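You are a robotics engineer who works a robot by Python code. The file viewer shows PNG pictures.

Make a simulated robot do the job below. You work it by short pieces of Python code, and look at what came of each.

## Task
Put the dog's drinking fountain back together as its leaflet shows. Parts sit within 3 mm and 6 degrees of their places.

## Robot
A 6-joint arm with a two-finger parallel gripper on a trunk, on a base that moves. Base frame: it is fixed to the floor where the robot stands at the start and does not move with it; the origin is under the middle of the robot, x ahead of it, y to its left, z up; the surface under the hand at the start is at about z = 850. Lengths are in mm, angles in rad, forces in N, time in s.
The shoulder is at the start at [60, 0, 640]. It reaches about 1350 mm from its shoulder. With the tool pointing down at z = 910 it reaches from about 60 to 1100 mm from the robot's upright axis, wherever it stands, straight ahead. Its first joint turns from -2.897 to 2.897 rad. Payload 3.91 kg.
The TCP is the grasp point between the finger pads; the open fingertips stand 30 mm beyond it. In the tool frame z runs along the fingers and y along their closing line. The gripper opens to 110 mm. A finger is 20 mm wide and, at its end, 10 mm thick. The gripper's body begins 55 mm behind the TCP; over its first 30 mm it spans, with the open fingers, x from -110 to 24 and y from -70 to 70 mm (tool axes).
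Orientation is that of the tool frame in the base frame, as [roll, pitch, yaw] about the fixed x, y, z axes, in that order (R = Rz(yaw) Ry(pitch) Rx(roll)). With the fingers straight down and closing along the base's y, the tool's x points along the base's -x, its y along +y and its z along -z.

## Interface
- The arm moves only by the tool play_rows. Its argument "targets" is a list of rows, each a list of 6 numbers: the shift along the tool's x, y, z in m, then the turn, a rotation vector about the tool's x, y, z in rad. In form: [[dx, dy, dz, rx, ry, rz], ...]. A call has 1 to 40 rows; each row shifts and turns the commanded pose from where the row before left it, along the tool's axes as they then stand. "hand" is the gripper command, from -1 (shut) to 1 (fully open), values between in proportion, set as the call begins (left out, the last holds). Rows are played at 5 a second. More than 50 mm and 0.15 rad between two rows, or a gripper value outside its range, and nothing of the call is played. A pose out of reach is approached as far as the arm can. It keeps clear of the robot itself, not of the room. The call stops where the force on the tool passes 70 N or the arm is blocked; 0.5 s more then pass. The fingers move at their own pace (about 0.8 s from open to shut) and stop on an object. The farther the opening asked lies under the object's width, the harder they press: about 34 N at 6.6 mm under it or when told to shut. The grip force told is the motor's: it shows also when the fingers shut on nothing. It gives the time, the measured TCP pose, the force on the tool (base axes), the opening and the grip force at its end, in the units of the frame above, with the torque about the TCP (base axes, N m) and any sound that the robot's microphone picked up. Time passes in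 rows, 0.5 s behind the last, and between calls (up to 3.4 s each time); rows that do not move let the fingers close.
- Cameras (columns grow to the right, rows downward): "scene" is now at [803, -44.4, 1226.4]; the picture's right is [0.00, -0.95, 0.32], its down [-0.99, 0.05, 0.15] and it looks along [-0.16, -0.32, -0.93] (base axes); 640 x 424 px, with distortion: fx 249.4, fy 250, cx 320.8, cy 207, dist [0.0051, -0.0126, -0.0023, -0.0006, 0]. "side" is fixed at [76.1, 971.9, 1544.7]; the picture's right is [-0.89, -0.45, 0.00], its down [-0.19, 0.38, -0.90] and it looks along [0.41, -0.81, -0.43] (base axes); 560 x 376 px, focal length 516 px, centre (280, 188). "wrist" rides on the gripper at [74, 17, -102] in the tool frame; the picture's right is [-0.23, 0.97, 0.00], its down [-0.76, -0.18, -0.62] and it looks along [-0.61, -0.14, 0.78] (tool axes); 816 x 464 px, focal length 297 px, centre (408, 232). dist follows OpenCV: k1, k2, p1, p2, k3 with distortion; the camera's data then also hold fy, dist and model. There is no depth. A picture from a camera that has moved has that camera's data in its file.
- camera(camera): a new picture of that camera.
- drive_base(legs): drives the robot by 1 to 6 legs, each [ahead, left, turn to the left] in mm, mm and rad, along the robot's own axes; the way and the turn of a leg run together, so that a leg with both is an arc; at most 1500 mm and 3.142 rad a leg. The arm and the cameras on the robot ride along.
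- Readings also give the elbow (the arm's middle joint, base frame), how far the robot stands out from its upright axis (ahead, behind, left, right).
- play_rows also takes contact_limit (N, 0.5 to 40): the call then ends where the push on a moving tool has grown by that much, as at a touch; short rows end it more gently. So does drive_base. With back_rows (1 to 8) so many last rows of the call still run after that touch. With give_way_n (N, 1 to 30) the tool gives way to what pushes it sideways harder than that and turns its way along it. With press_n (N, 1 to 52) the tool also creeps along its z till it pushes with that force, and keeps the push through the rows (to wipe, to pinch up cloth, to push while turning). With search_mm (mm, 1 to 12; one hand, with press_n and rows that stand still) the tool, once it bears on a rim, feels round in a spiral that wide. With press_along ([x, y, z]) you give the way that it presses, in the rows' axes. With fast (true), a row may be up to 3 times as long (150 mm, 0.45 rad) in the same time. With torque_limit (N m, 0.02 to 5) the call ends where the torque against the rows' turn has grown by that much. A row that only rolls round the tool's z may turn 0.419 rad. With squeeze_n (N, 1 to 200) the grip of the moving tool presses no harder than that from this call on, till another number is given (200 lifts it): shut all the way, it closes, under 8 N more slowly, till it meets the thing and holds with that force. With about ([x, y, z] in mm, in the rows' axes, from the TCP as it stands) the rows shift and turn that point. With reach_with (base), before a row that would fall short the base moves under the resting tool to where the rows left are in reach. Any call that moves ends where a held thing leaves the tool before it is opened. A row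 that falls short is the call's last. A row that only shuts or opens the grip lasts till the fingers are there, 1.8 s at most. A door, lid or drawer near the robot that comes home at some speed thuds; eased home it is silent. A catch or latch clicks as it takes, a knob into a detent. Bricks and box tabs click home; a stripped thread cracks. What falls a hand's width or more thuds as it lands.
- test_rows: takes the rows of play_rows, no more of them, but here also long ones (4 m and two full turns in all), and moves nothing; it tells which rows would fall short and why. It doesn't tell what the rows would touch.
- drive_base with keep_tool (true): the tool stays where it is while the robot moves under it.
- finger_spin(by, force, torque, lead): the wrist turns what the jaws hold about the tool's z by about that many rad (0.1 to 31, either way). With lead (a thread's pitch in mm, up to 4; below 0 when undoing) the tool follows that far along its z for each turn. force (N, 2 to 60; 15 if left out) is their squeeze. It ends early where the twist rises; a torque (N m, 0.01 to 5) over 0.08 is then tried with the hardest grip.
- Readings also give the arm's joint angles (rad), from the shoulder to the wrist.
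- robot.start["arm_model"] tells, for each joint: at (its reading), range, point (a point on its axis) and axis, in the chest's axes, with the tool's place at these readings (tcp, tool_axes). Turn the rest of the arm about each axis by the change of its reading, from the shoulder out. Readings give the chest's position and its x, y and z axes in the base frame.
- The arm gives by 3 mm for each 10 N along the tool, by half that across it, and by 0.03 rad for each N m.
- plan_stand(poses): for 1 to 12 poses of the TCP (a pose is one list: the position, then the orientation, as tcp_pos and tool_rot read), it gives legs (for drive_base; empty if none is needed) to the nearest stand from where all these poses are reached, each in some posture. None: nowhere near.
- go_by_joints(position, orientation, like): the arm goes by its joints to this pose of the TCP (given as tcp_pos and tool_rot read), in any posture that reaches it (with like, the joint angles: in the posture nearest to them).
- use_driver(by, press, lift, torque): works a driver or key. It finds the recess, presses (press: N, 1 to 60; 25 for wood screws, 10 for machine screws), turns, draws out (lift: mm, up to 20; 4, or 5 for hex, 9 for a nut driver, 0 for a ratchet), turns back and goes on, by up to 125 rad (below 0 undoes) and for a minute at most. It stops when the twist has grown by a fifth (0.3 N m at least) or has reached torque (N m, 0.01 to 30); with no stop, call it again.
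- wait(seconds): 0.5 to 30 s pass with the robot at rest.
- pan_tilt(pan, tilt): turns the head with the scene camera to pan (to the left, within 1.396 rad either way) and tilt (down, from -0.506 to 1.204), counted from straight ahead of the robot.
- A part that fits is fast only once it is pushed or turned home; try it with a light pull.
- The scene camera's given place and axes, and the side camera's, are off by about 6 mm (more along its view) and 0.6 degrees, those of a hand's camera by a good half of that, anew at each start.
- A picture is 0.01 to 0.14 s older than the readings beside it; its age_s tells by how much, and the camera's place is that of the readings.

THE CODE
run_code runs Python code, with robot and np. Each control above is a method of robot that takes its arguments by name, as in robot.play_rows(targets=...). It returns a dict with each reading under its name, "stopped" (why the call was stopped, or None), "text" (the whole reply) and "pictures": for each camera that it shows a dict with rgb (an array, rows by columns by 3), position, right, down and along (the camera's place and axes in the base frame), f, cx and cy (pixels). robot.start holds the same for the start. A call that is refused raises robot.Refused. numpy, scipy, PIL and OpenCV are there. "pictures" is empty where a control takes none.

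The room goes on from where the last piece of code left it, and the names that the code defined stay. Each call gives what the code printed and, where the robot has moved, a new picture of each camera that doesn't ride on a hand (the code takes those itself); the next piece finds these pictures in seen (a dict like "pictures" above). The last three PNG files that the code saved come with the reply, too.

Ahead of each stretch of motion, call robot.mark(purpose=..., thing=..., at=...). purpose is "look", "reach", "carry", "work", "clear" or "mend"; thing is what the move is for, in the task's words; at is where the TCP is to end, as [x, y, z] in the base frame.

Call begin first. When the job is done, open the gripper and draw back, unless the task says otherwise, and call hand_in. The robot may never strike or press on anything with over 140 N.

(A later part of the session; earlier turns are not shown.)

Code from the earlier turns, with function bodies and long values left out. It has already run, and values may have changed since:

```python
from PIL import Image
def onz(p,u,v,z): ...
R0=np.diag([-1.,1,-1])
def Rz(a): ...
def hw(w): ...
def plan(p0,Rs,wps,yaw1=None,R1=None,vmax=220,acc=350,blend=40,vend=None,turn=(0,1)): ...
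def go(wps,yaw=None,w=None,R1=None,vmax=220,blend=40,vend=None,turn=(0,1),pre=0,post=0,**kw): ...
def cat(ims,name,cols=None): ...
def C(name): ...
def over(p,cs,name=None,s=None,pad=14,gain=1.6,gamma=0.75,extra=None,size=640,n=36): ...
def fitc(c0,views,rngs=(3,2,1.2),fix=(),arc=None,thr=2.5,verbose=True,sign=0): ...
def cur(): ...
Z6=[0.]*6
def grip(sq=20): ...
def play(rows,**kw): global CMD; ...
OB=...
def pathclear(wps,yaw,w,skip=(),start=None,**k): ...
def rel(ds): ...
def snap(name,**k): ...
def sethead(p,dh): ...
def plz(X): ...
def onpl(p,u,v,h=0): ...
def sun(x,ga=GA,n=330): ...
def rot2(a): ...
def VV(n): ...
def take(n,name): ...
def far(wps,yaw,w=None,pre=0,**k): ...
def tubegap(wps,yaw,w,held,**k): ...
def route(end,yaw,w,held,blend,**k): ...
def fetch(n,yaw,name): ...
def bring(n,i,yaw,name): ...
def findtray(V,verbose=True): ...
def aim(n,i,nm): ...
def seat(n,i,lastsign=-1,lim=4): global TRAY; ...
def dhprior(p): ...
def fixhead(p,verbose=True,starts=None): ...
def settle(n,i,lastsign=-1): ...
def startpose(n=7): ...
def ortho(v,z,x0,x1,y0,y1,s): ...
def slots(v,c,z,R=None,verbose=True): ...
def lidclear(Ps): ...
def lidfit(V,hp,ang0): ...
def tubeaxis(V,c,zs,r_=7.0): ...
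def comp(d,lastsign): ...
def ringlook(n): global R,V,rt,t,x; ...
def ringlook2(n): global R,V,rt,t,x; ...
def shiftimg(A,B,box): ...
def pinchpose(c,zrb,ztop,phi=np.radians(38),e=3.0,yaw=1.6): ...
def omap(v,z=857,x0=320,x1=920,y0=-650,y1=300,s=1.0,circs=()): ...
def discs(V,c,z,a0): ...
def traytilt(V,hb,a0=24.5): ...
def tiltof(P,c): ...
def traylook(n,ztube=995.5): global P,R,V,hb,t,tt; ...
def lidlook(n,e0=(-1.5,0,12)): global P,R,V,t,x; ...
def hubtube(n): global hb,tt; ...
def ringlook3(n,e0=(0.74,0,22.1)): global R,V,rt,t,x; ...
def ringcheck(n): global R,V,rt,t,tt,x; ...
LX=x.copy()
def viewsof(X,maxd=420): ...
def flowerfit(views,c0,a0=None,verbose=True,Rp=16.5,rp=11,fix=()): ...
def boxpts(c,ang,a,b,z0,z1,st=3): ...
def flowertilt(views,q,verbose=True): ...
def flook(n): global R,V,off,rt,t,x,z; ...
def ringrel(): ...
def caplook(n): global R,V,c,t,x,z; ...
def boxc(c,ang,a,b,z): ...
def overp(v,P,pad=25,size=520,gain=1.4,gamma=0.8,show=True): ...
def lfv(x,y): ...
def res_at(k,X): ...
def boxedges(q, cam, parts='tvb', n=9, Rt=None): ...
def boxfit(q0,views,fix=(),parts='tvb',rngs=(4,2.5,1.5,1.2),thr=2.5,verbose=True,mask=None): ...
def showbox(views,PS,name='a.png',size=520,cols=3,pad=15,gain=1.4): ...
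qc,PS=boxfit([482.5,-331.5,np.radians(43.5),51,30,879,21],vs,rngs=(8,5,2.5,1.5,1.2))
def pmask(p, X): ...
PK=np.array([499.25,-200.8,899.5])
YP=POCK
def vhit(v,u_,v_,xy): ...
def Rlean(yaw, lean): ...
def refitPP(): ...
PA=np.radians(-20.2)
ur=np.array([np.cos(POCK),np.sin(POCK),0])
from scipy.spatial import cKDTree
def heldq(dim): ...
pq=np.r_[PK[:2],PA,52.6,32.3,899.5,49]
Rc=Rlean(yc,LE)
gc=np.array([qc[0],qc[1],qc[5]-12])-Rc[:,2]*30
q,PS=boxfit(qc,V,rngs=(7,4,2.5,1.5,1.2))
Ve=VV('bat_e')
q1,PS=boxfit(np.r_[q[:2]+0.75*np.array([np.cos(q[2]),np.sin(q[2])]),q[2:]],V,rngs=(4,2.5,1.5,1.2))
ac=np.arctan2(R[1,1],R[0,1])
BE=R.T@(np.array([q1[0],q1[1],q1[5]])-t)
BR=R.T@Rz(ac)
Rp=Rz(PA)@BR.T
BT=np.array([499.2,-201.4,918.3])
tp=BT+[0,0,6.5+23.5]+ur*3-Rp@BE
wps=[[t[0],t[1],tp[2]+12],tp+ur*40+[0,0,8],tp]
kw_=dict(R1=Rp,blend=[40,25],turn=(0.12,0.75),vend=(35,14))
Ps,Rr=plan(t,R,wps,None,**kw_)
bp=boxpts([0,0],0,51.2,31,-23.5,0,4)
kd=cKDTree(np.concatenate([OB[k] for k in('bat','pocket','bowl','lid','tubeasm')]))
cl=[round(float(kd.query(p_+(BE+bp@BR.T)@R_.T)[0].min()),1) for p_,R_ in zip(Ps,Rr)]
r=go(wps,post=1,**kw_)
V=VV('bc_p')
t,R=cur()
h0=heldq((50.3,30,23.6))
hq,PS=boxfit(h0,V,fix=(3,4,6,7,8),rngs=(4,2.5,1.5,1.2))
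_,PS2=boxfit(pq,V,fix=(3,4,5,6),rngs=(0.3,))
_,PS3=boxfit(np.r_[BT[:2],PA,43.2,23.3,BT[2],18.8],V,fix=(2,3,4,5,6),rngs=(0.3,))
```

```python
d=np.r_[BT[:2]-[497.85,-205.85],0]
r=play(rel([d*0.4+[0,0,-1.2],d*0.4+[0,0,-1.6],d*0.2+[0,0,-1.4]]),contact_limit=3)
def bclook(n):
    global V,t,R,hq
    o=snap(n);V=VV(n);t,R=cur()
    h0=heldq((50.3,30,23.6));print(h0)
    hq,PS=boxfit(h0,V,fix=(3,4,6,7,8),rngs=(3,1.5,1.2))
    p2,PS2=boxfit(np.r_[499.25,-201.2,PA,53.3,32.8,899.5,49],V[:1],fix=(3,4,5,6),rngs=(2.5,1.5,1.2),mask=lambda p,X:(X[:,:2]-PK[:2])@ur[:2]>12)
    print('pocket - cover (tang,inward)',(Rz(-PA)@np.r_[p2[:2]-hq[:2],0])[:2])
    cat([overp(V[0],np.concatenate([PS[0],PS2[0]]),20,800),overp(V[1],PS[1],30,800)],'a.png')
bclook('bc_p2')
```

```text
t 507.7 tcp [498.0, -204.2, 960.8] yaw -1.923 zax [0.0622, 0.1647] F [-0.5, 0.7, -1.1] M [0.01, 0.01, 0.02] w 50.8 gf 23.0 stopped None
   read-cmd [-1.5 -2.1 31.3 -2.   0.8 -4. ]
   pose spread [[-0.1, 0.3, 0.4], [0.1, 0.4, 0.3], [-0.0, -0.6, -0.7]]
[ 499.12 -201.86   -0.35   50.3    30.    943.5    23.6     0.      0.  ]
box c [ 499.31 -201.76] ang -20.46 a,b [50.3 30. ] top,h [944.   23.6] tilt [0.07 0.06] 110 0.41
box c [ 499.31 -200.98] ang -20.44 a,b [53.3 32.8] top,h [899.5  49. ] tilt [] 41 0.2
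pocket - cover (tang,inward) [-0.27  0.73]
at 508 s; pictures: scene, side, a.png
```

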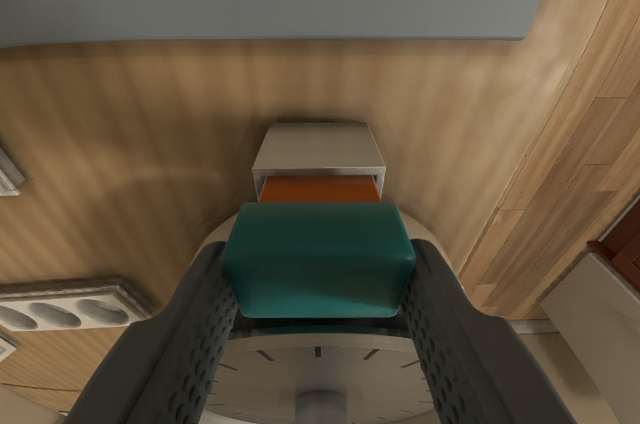

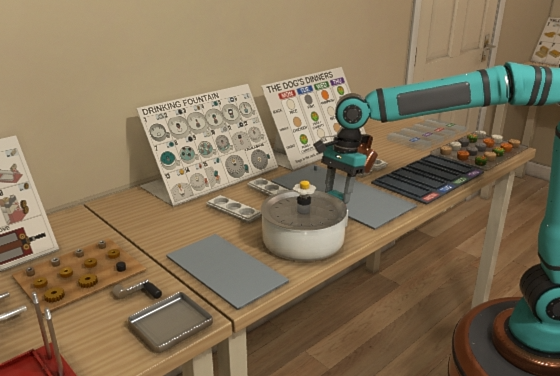

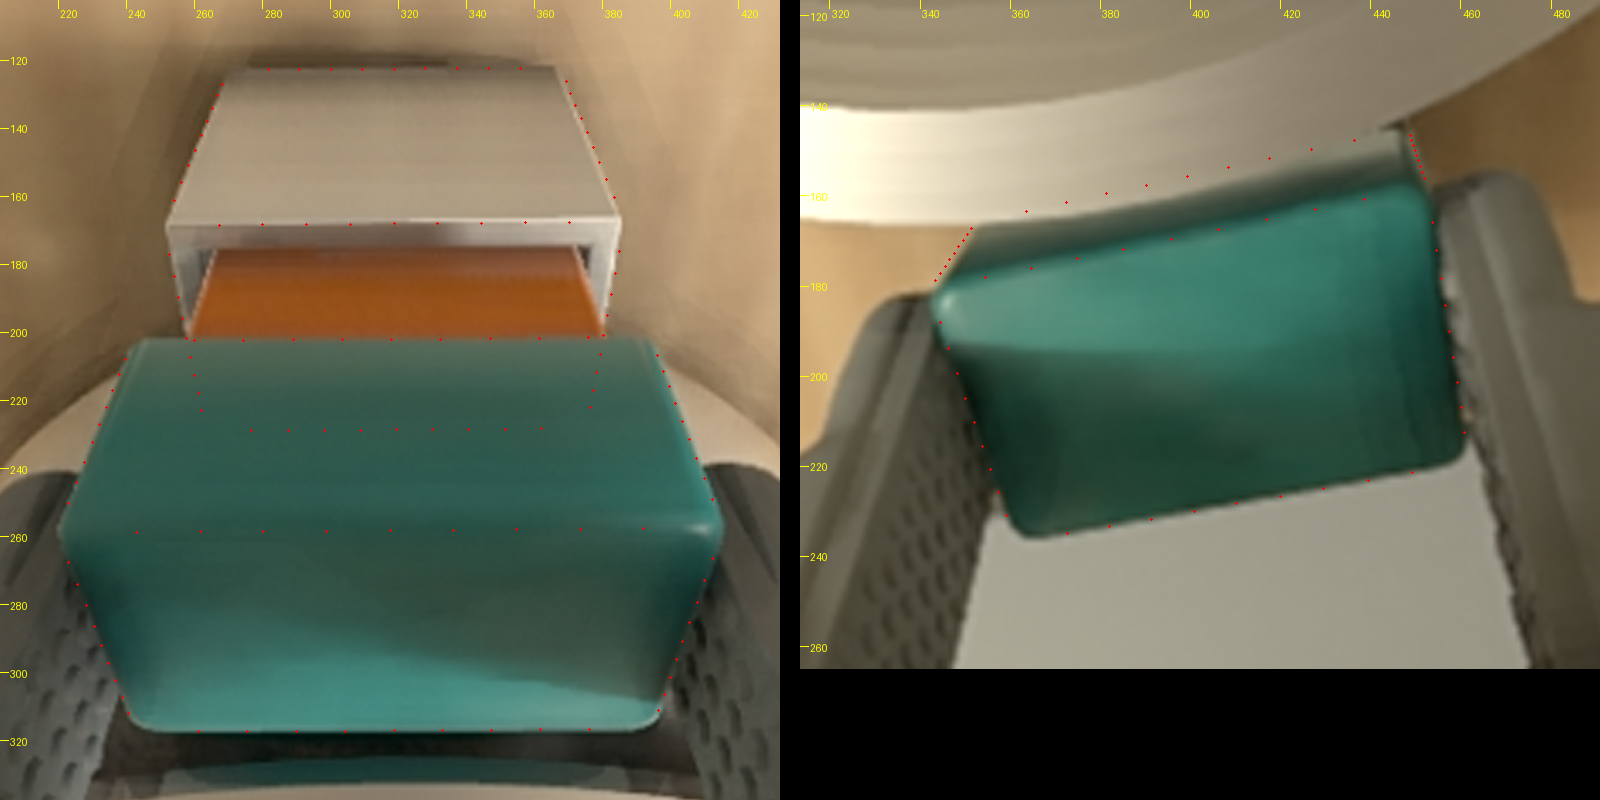

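```python
robot.mark(purpose='carry',thing='battery cover',at=[497.9,-203.9,940.0])
st=[0.8,0.8,0.8,1,1.5,2.5,3,3,2.5,1.5]
r=play(rel([[-0.05 if i<2 else 0,0.18 if i<2 else 0,-s] for i,s in enumerate(st)]),contact_limit=4)
if not r['stopped']:
    robot.mark(purpose='work',thing='battery cover',at=[497.9,-203.9,940.0])
    t,R=cur();pa=list(map(float,R.T@[0,0,-1]))
    r=play([Z6]*7,press_n=6,press_along=pa)
bclook('bc_s')
```

```text
t 510.1 tcp [497.1, -203.0, 944.2] yaw -1.923 zax [0.0628, 0.1666] F [-0.9, -0.9, 1.0] M [-0.02, 0.02, 0.01] w 50.8 gf 23.0 stopped None
   read-cmd [-2.3 -1.3 32.1 -1.4  2.7 -4. ]
t 511.6 tcp [499.4, -203.7, 940.7] yaw -1.924 zax [0.0667, 0.162] F [0.8, -2.6, 5.8] M [-0.04, -0.05, 0.02] w 50.8 gf 23.0 stopped None
    mean force: [0.43, -1.15, 4.11]
    heard: snap
   read-cmd [ 0.  -2.  28.6  2.5 -1.9 -5. ]
   pose spread [[0.8, -0.1, 0.4], [-0.5, -0.1, 0.1], [-0.3, 0.2, -0.5]]
[ 499.64 -201.08   -0.35   50.3    30.    923.43   23.6    -0.     -0.  ]
box c [ 499.9  -201.12] ang -20.85 a,b [50.3 30. ] top,h [923.96  23.6 ] tilt [-0.1  -0.14] 83 0.32
box c [ 499.94 -200.64] ang -20.35 a,b [53.3 32.8] top,h [899.5  49. ] tilt [] 38 0.12
pocket - cover (tang,inward) [-0.14  0.47]
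at 512 s; pictures: scene, side, a.png
```

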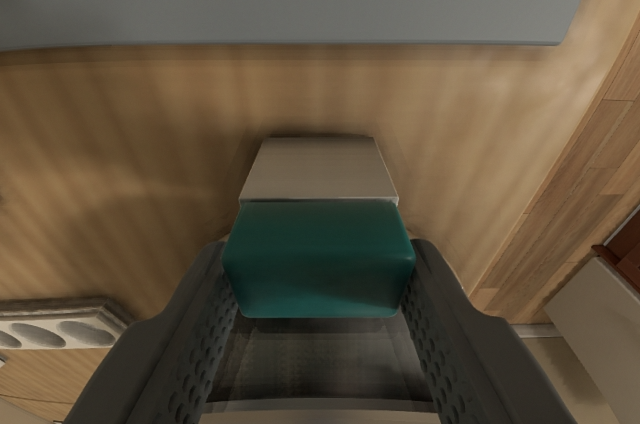

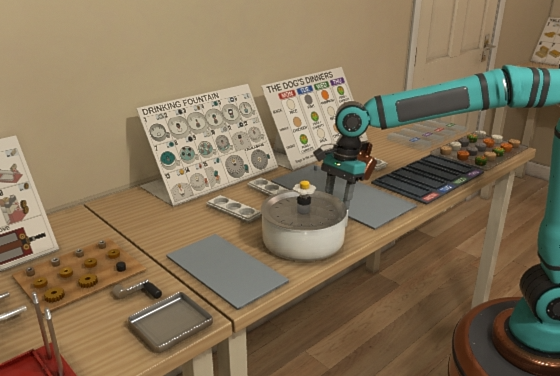

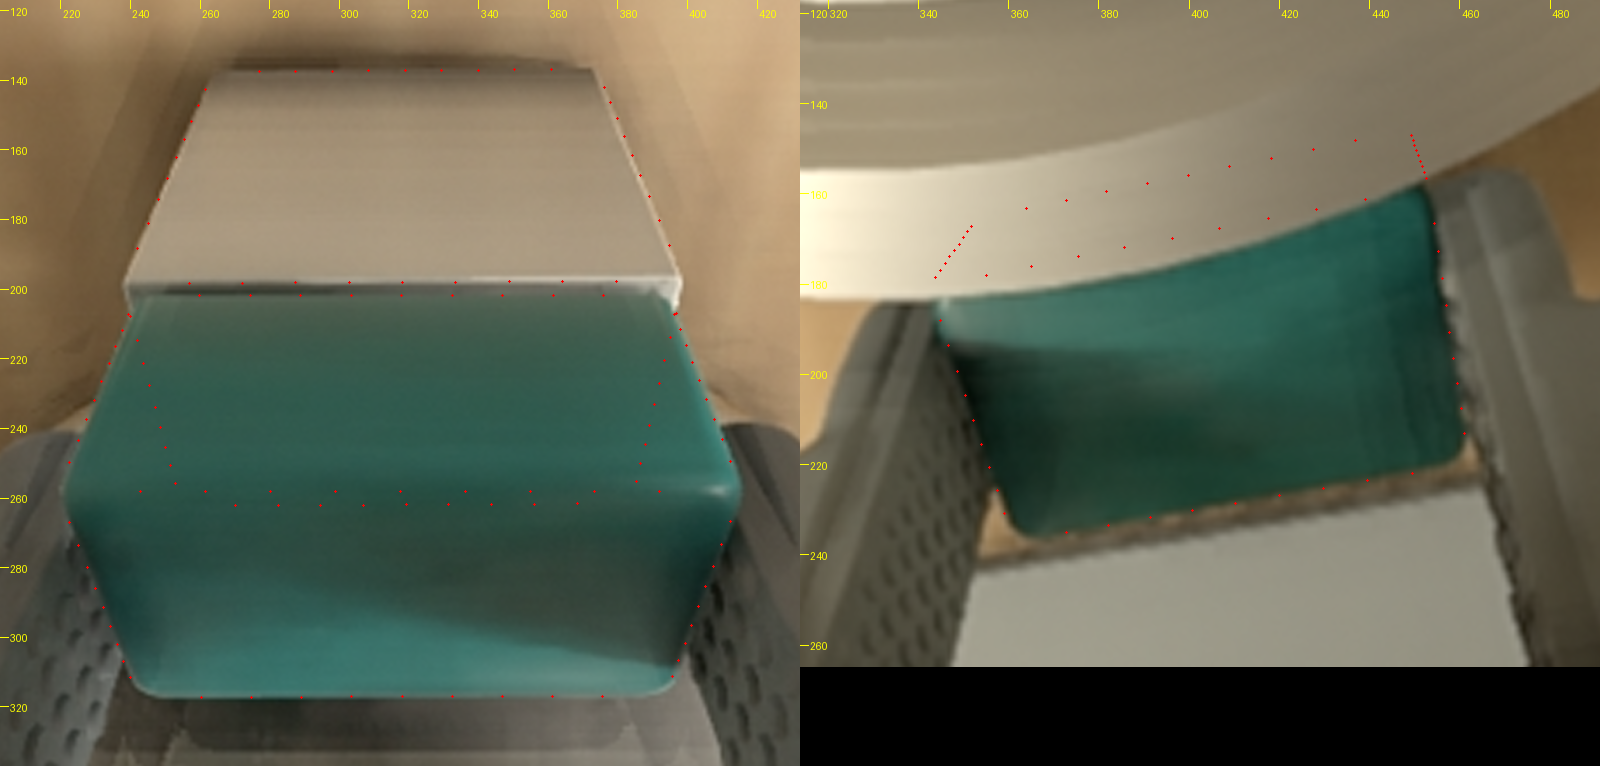

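```python
end=np.array([*(PK[:2]+ur[:2]*40),1075.])
robot.mark(purpose='clear',thing='battery cover',at=list(map(float,end)))
r=play(rel([[0,0,1.5]])+[Z6]*2,hand=hw(72),squeeze_n=200)
assert r['gripper_width']>62
t,R=cur()
OB['bcov']=boxpts(PK[:2],PA,51.2,31,899,924)
wps=[t+[0,0,35]+ur*8,end]
pathclear(wps,None,110,R1=Rz(YP)@R0,blend=25,turn=(0.4,1))
r=go(wps,R1=Rz(YP)@R0,w=110,blend=25,turn=(0.4,1),post=1)
o=snap('fin');V=VV('fin')
cat([Image.fromarray(np.clip(C(v)['rgb']*1.25,0,255).astype(np.uint8)).resize((1300,int(1300*C(v)['rgb'].shape[0]/C(v)['rgb'].shape[1])),Image.LANCZOS) for v in V],'a.png',1)
```

```text
t 512.3 tcp [498.3, -201.6, 938.5] yaw -1.925 zax [0.0649, 0.1595] F [-0.1, 0.1, 0.0] M [-0.03, -0.04, -0.01] w 72.0 gf 0.1 stopped None
    mean force: [-0.16, -0.06, 0.05]
   read-cmd [-1.1  0.1 24.9  0.7 -4.4 -6. ]
path clearance [((21.7, 'lid', 'f1u'), 0), ((21.9, 'lid', 'f1u'), 0), ((23.5, 'lid', 'f1'), 1)] rows 7
t 514.1 tcp [484.8, -239.7, 1076.1] yaw -1.924 zax [-0.0006, 0.0002] F [0.3, 0.7, 0.4] M [-0.02, 0.0, 0.02] w 109.8 gf 0.1 stopped None
   read-cmd [-1.9 -0.6 26.1 -0.9 -3.9 -7.3]
   rows 8 miss [-0.67 -1.35  1.1 ]
   pose spread [[-0.1, -0.2, 0.4], [0.2, -0.2, 0.1], [-0.2, 0.4, -0.4]]
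at 514 s; pictures: scene, side, a.png
```

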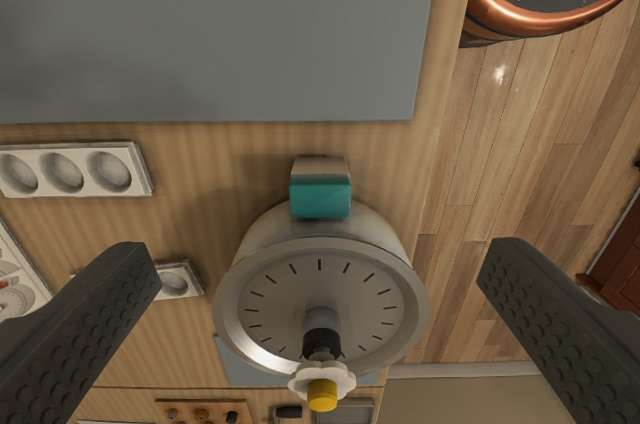

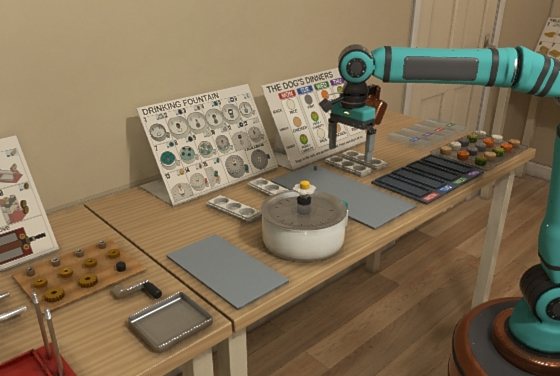

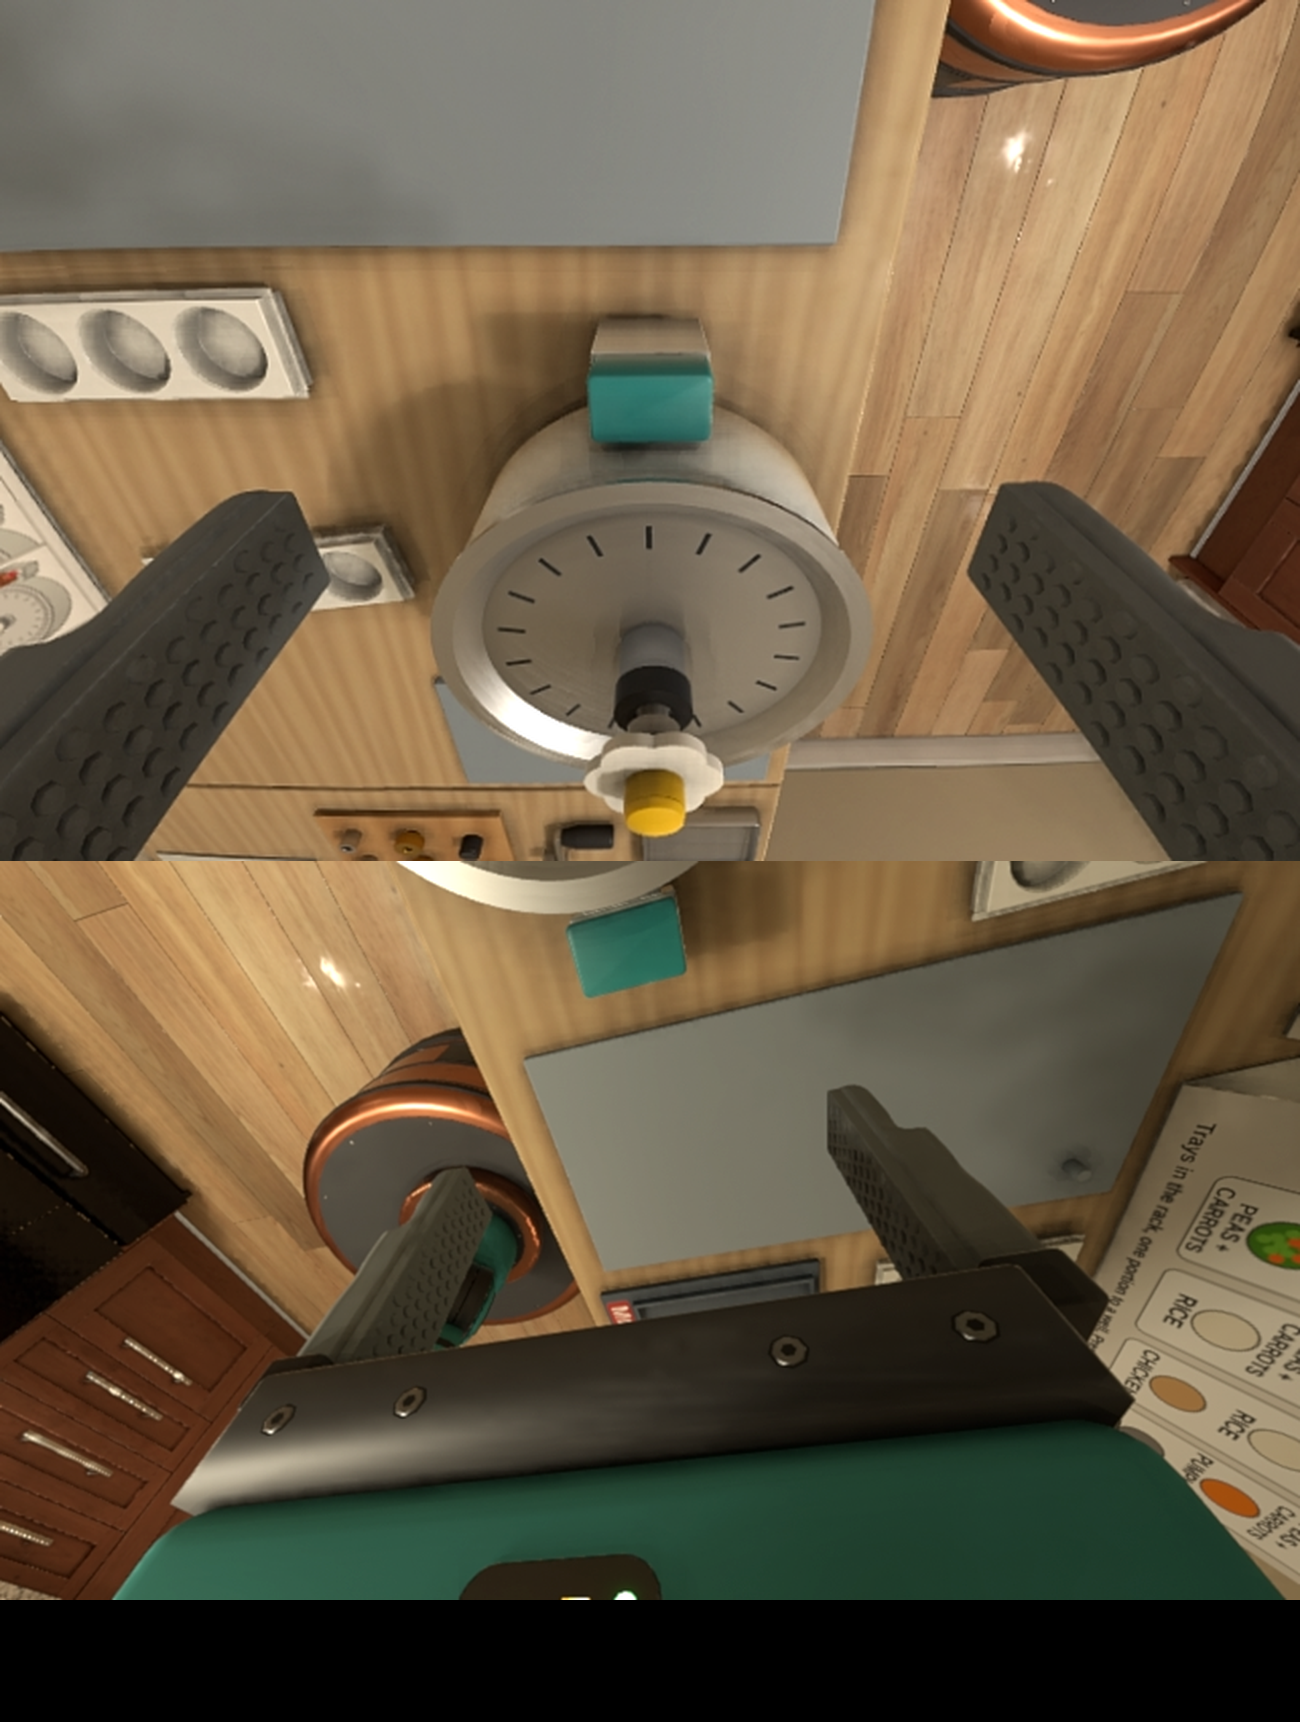

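```python
x,_=lidfit(V[:1],np.r_[LX[:3],16],0);x,_=lidfit(V[:1],np.r_[x[:3],16],0)
z,P=flowertilt(V[:1],np.r_[543,-81.5,1002.7,np.radians(40.1)])
c=fitc([543,-81.5,1016.5,10.96],V[:1],fix=(3,))
hq,PS=boxfit(np.r_[499.3,-201.2,PA,50.3,30,923.8,23.6],V,fix=(3,4,6))
print('cover r, az',np.linalg.norm(hq[:2]-[543,-81.7]),np.degrees(np.arctan2(hq[1]+81.7,hq[0]-543)))
S=onz(C('fin_wr'),1075*816/1300,(1165-861)*816/1300,862);print('stub',S)
vs=viewsof(S,400);print(vs[:10])
ims=[over(C(k),[[S[0],S[1],858,10]],size=400,pad=35,gain=1.4) for k in ['fin_wr']+[k for _,k in vs[:7]]]
cat(ims,'a.png',4)
a=robot.start['pictures']['side']['rgb'];b=robot.camera(camera='side')['pictures']['side']['rgb']
cat([Image.fromarray(i).resize((1400,940),Image.LANCZOS) for i in (a,b)],'b.png',1)
over(C('fin_sc'),[[543,-81.7,947,108],c,[543,-81.7,975.2,17.96]],'c.png',size=1000,pad=25,extra=np.concatenate([P,PS[0]]),gain=1.2)
```

```text
lid [543.7  -82.09 961.65] tilt deg [-0.14  0.08] n 392 med 0.21427763358743185
lid [543.7  -82.09 961.65] tilt deg [-0.14  0.08] n 392 med 0.2147135402878993
flower [ 542.96  -82.21 1002.66] turn 40.5 tilt deg [-0.13 -0.03] 62 0.11
[ 542.45  -82.18 1016.56   10.96] [(32, 0.14)]
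box c [ 499.12 -202.65] ang -20.84 a,b [50.3 30. ] top,h [923.81  23.6 ] tilt [] 123 0.35
cover r, az 128.66042320115636 -109.94243390093213
stub [ 694.35 -511.54  862.  ]
[(103, 'tu_g0_sc'), (128, 'cov_g0_sc'), (142, 'cov_g0_wr'), (155, 'imp_g0_sc'), (161, 'cov_h_sc'), (165, 'tu_g0_wr'), (174, 'tu_h_sc'), (176, 'imp_g0_wr'), (180, 'imp_h_sc'), (181, 'tr3_g0_sc')]
at 514 s; pictures: a.png, b.png, c.png
```

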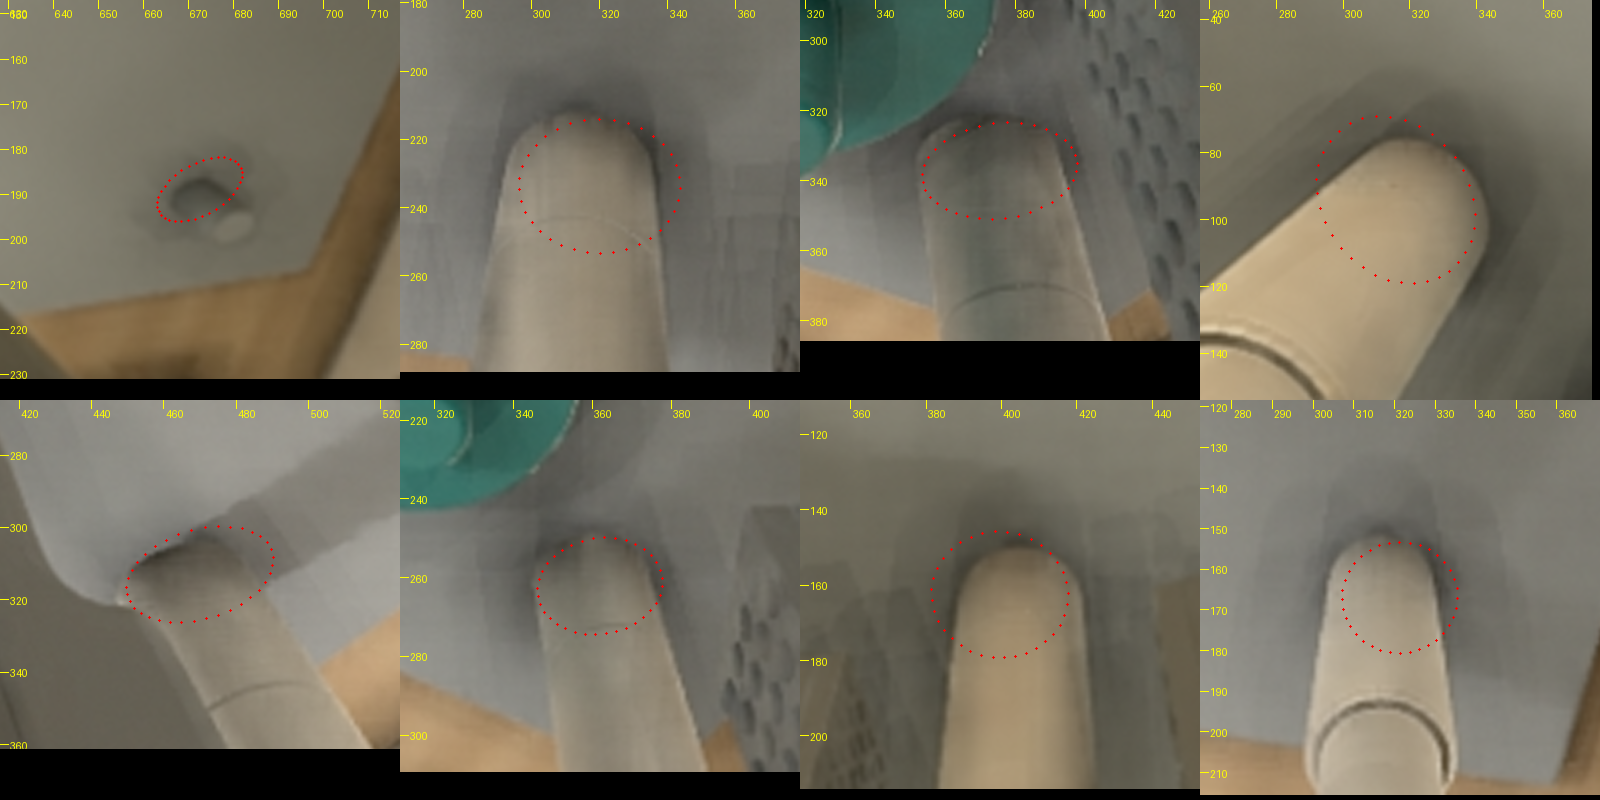

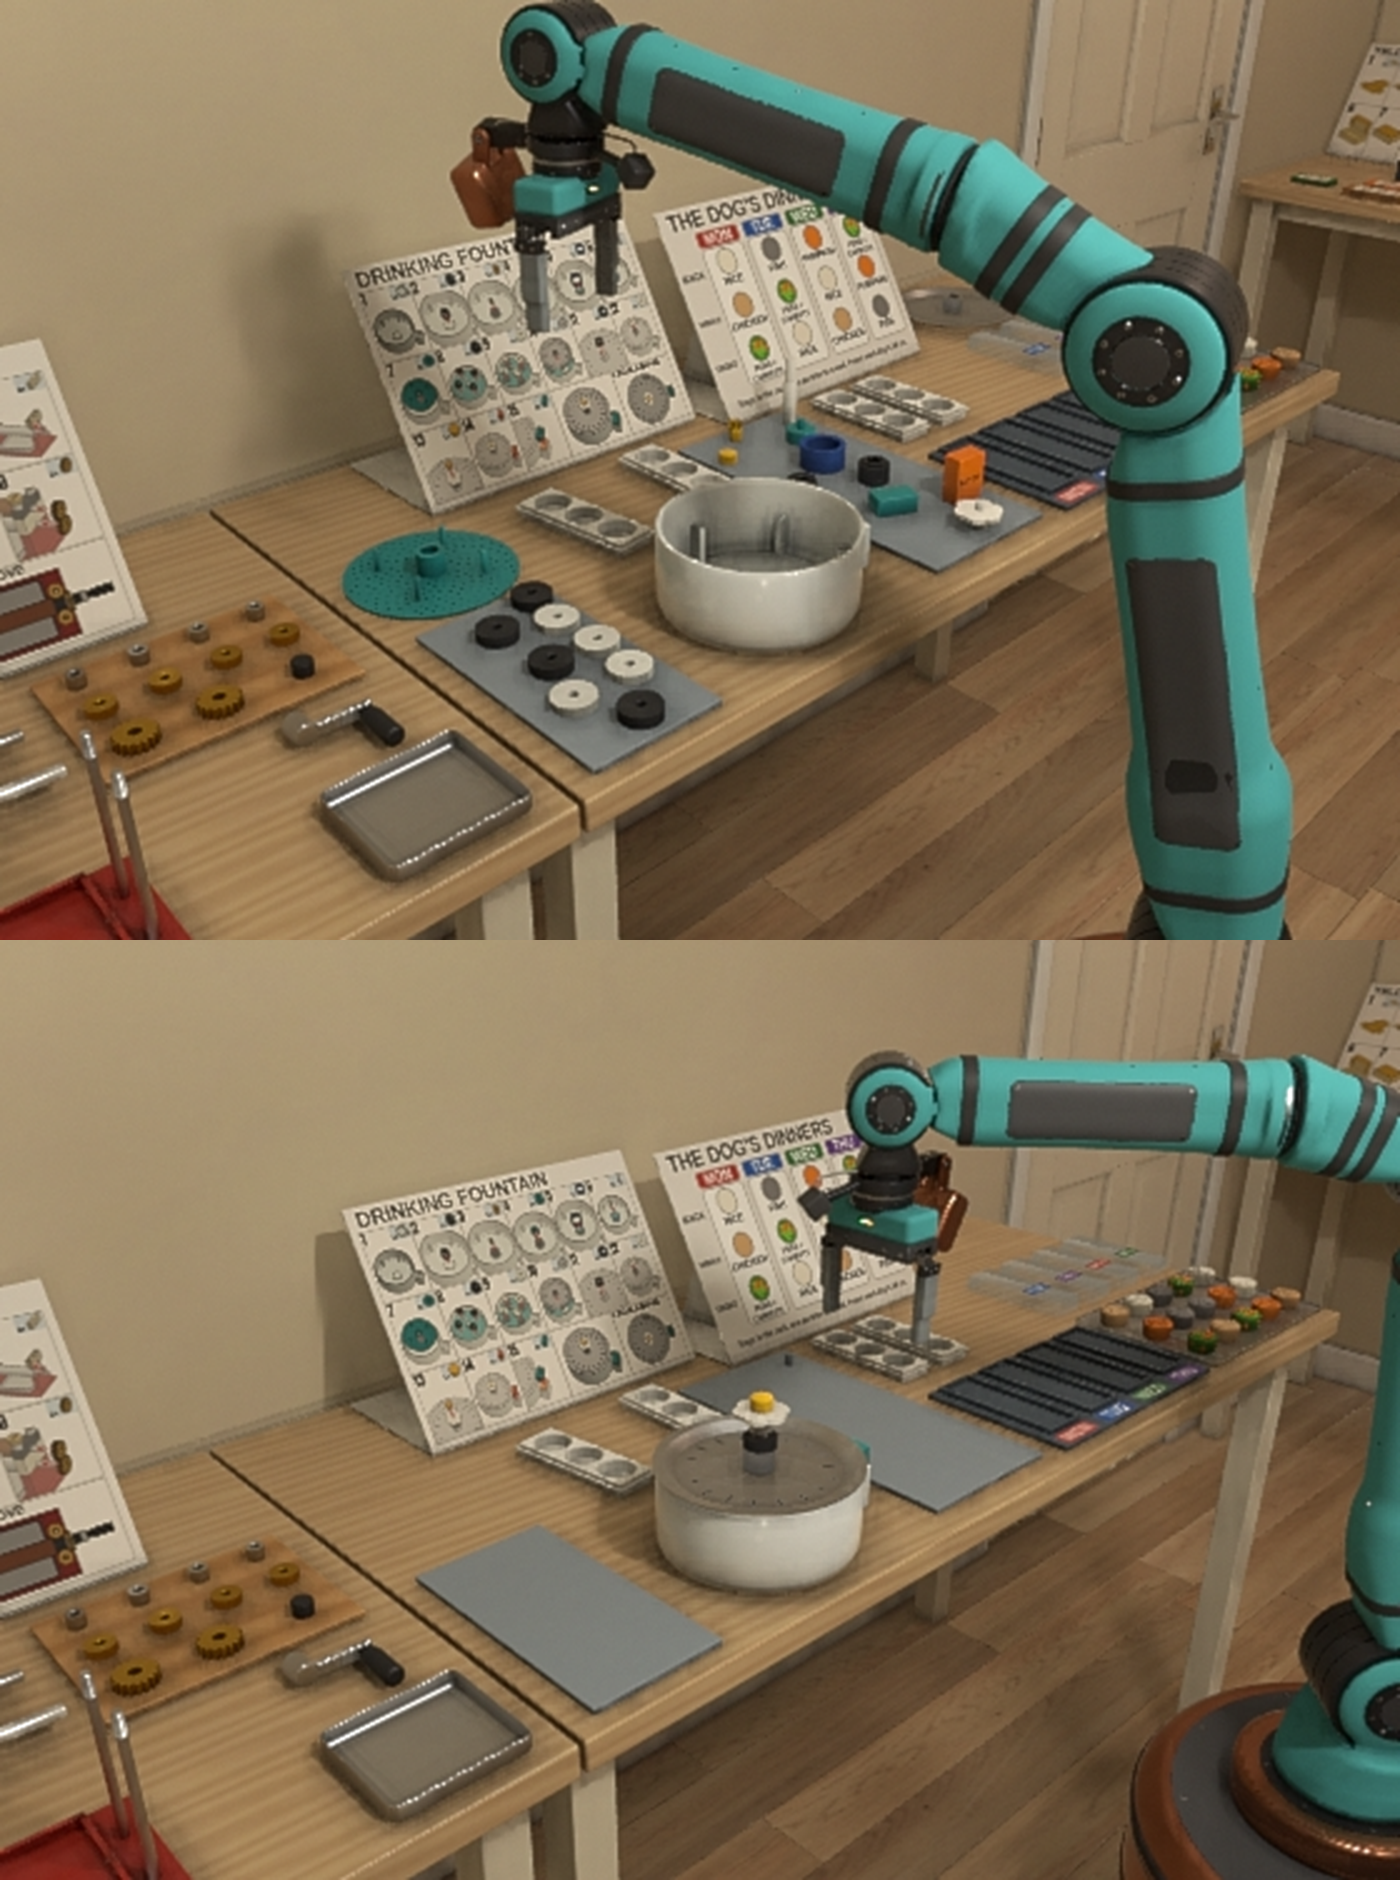

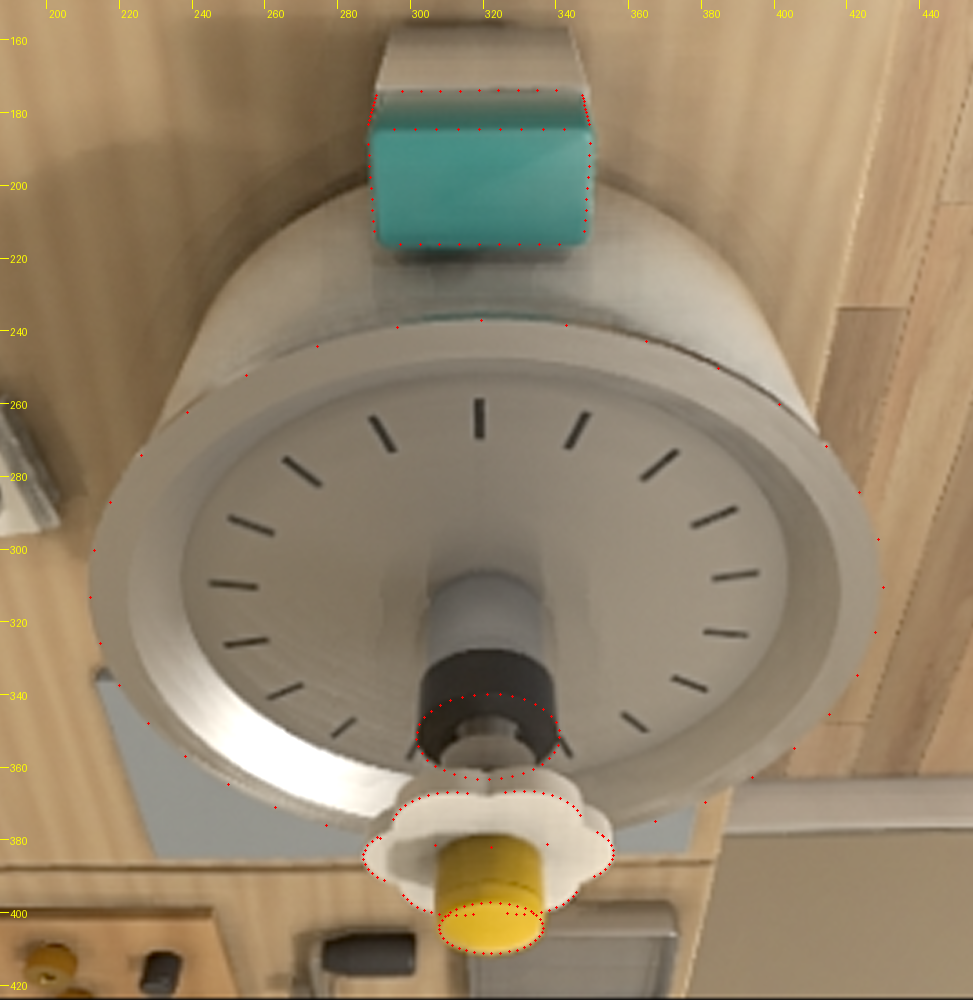

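Request:
hand_in()

```text
Handed in.
```

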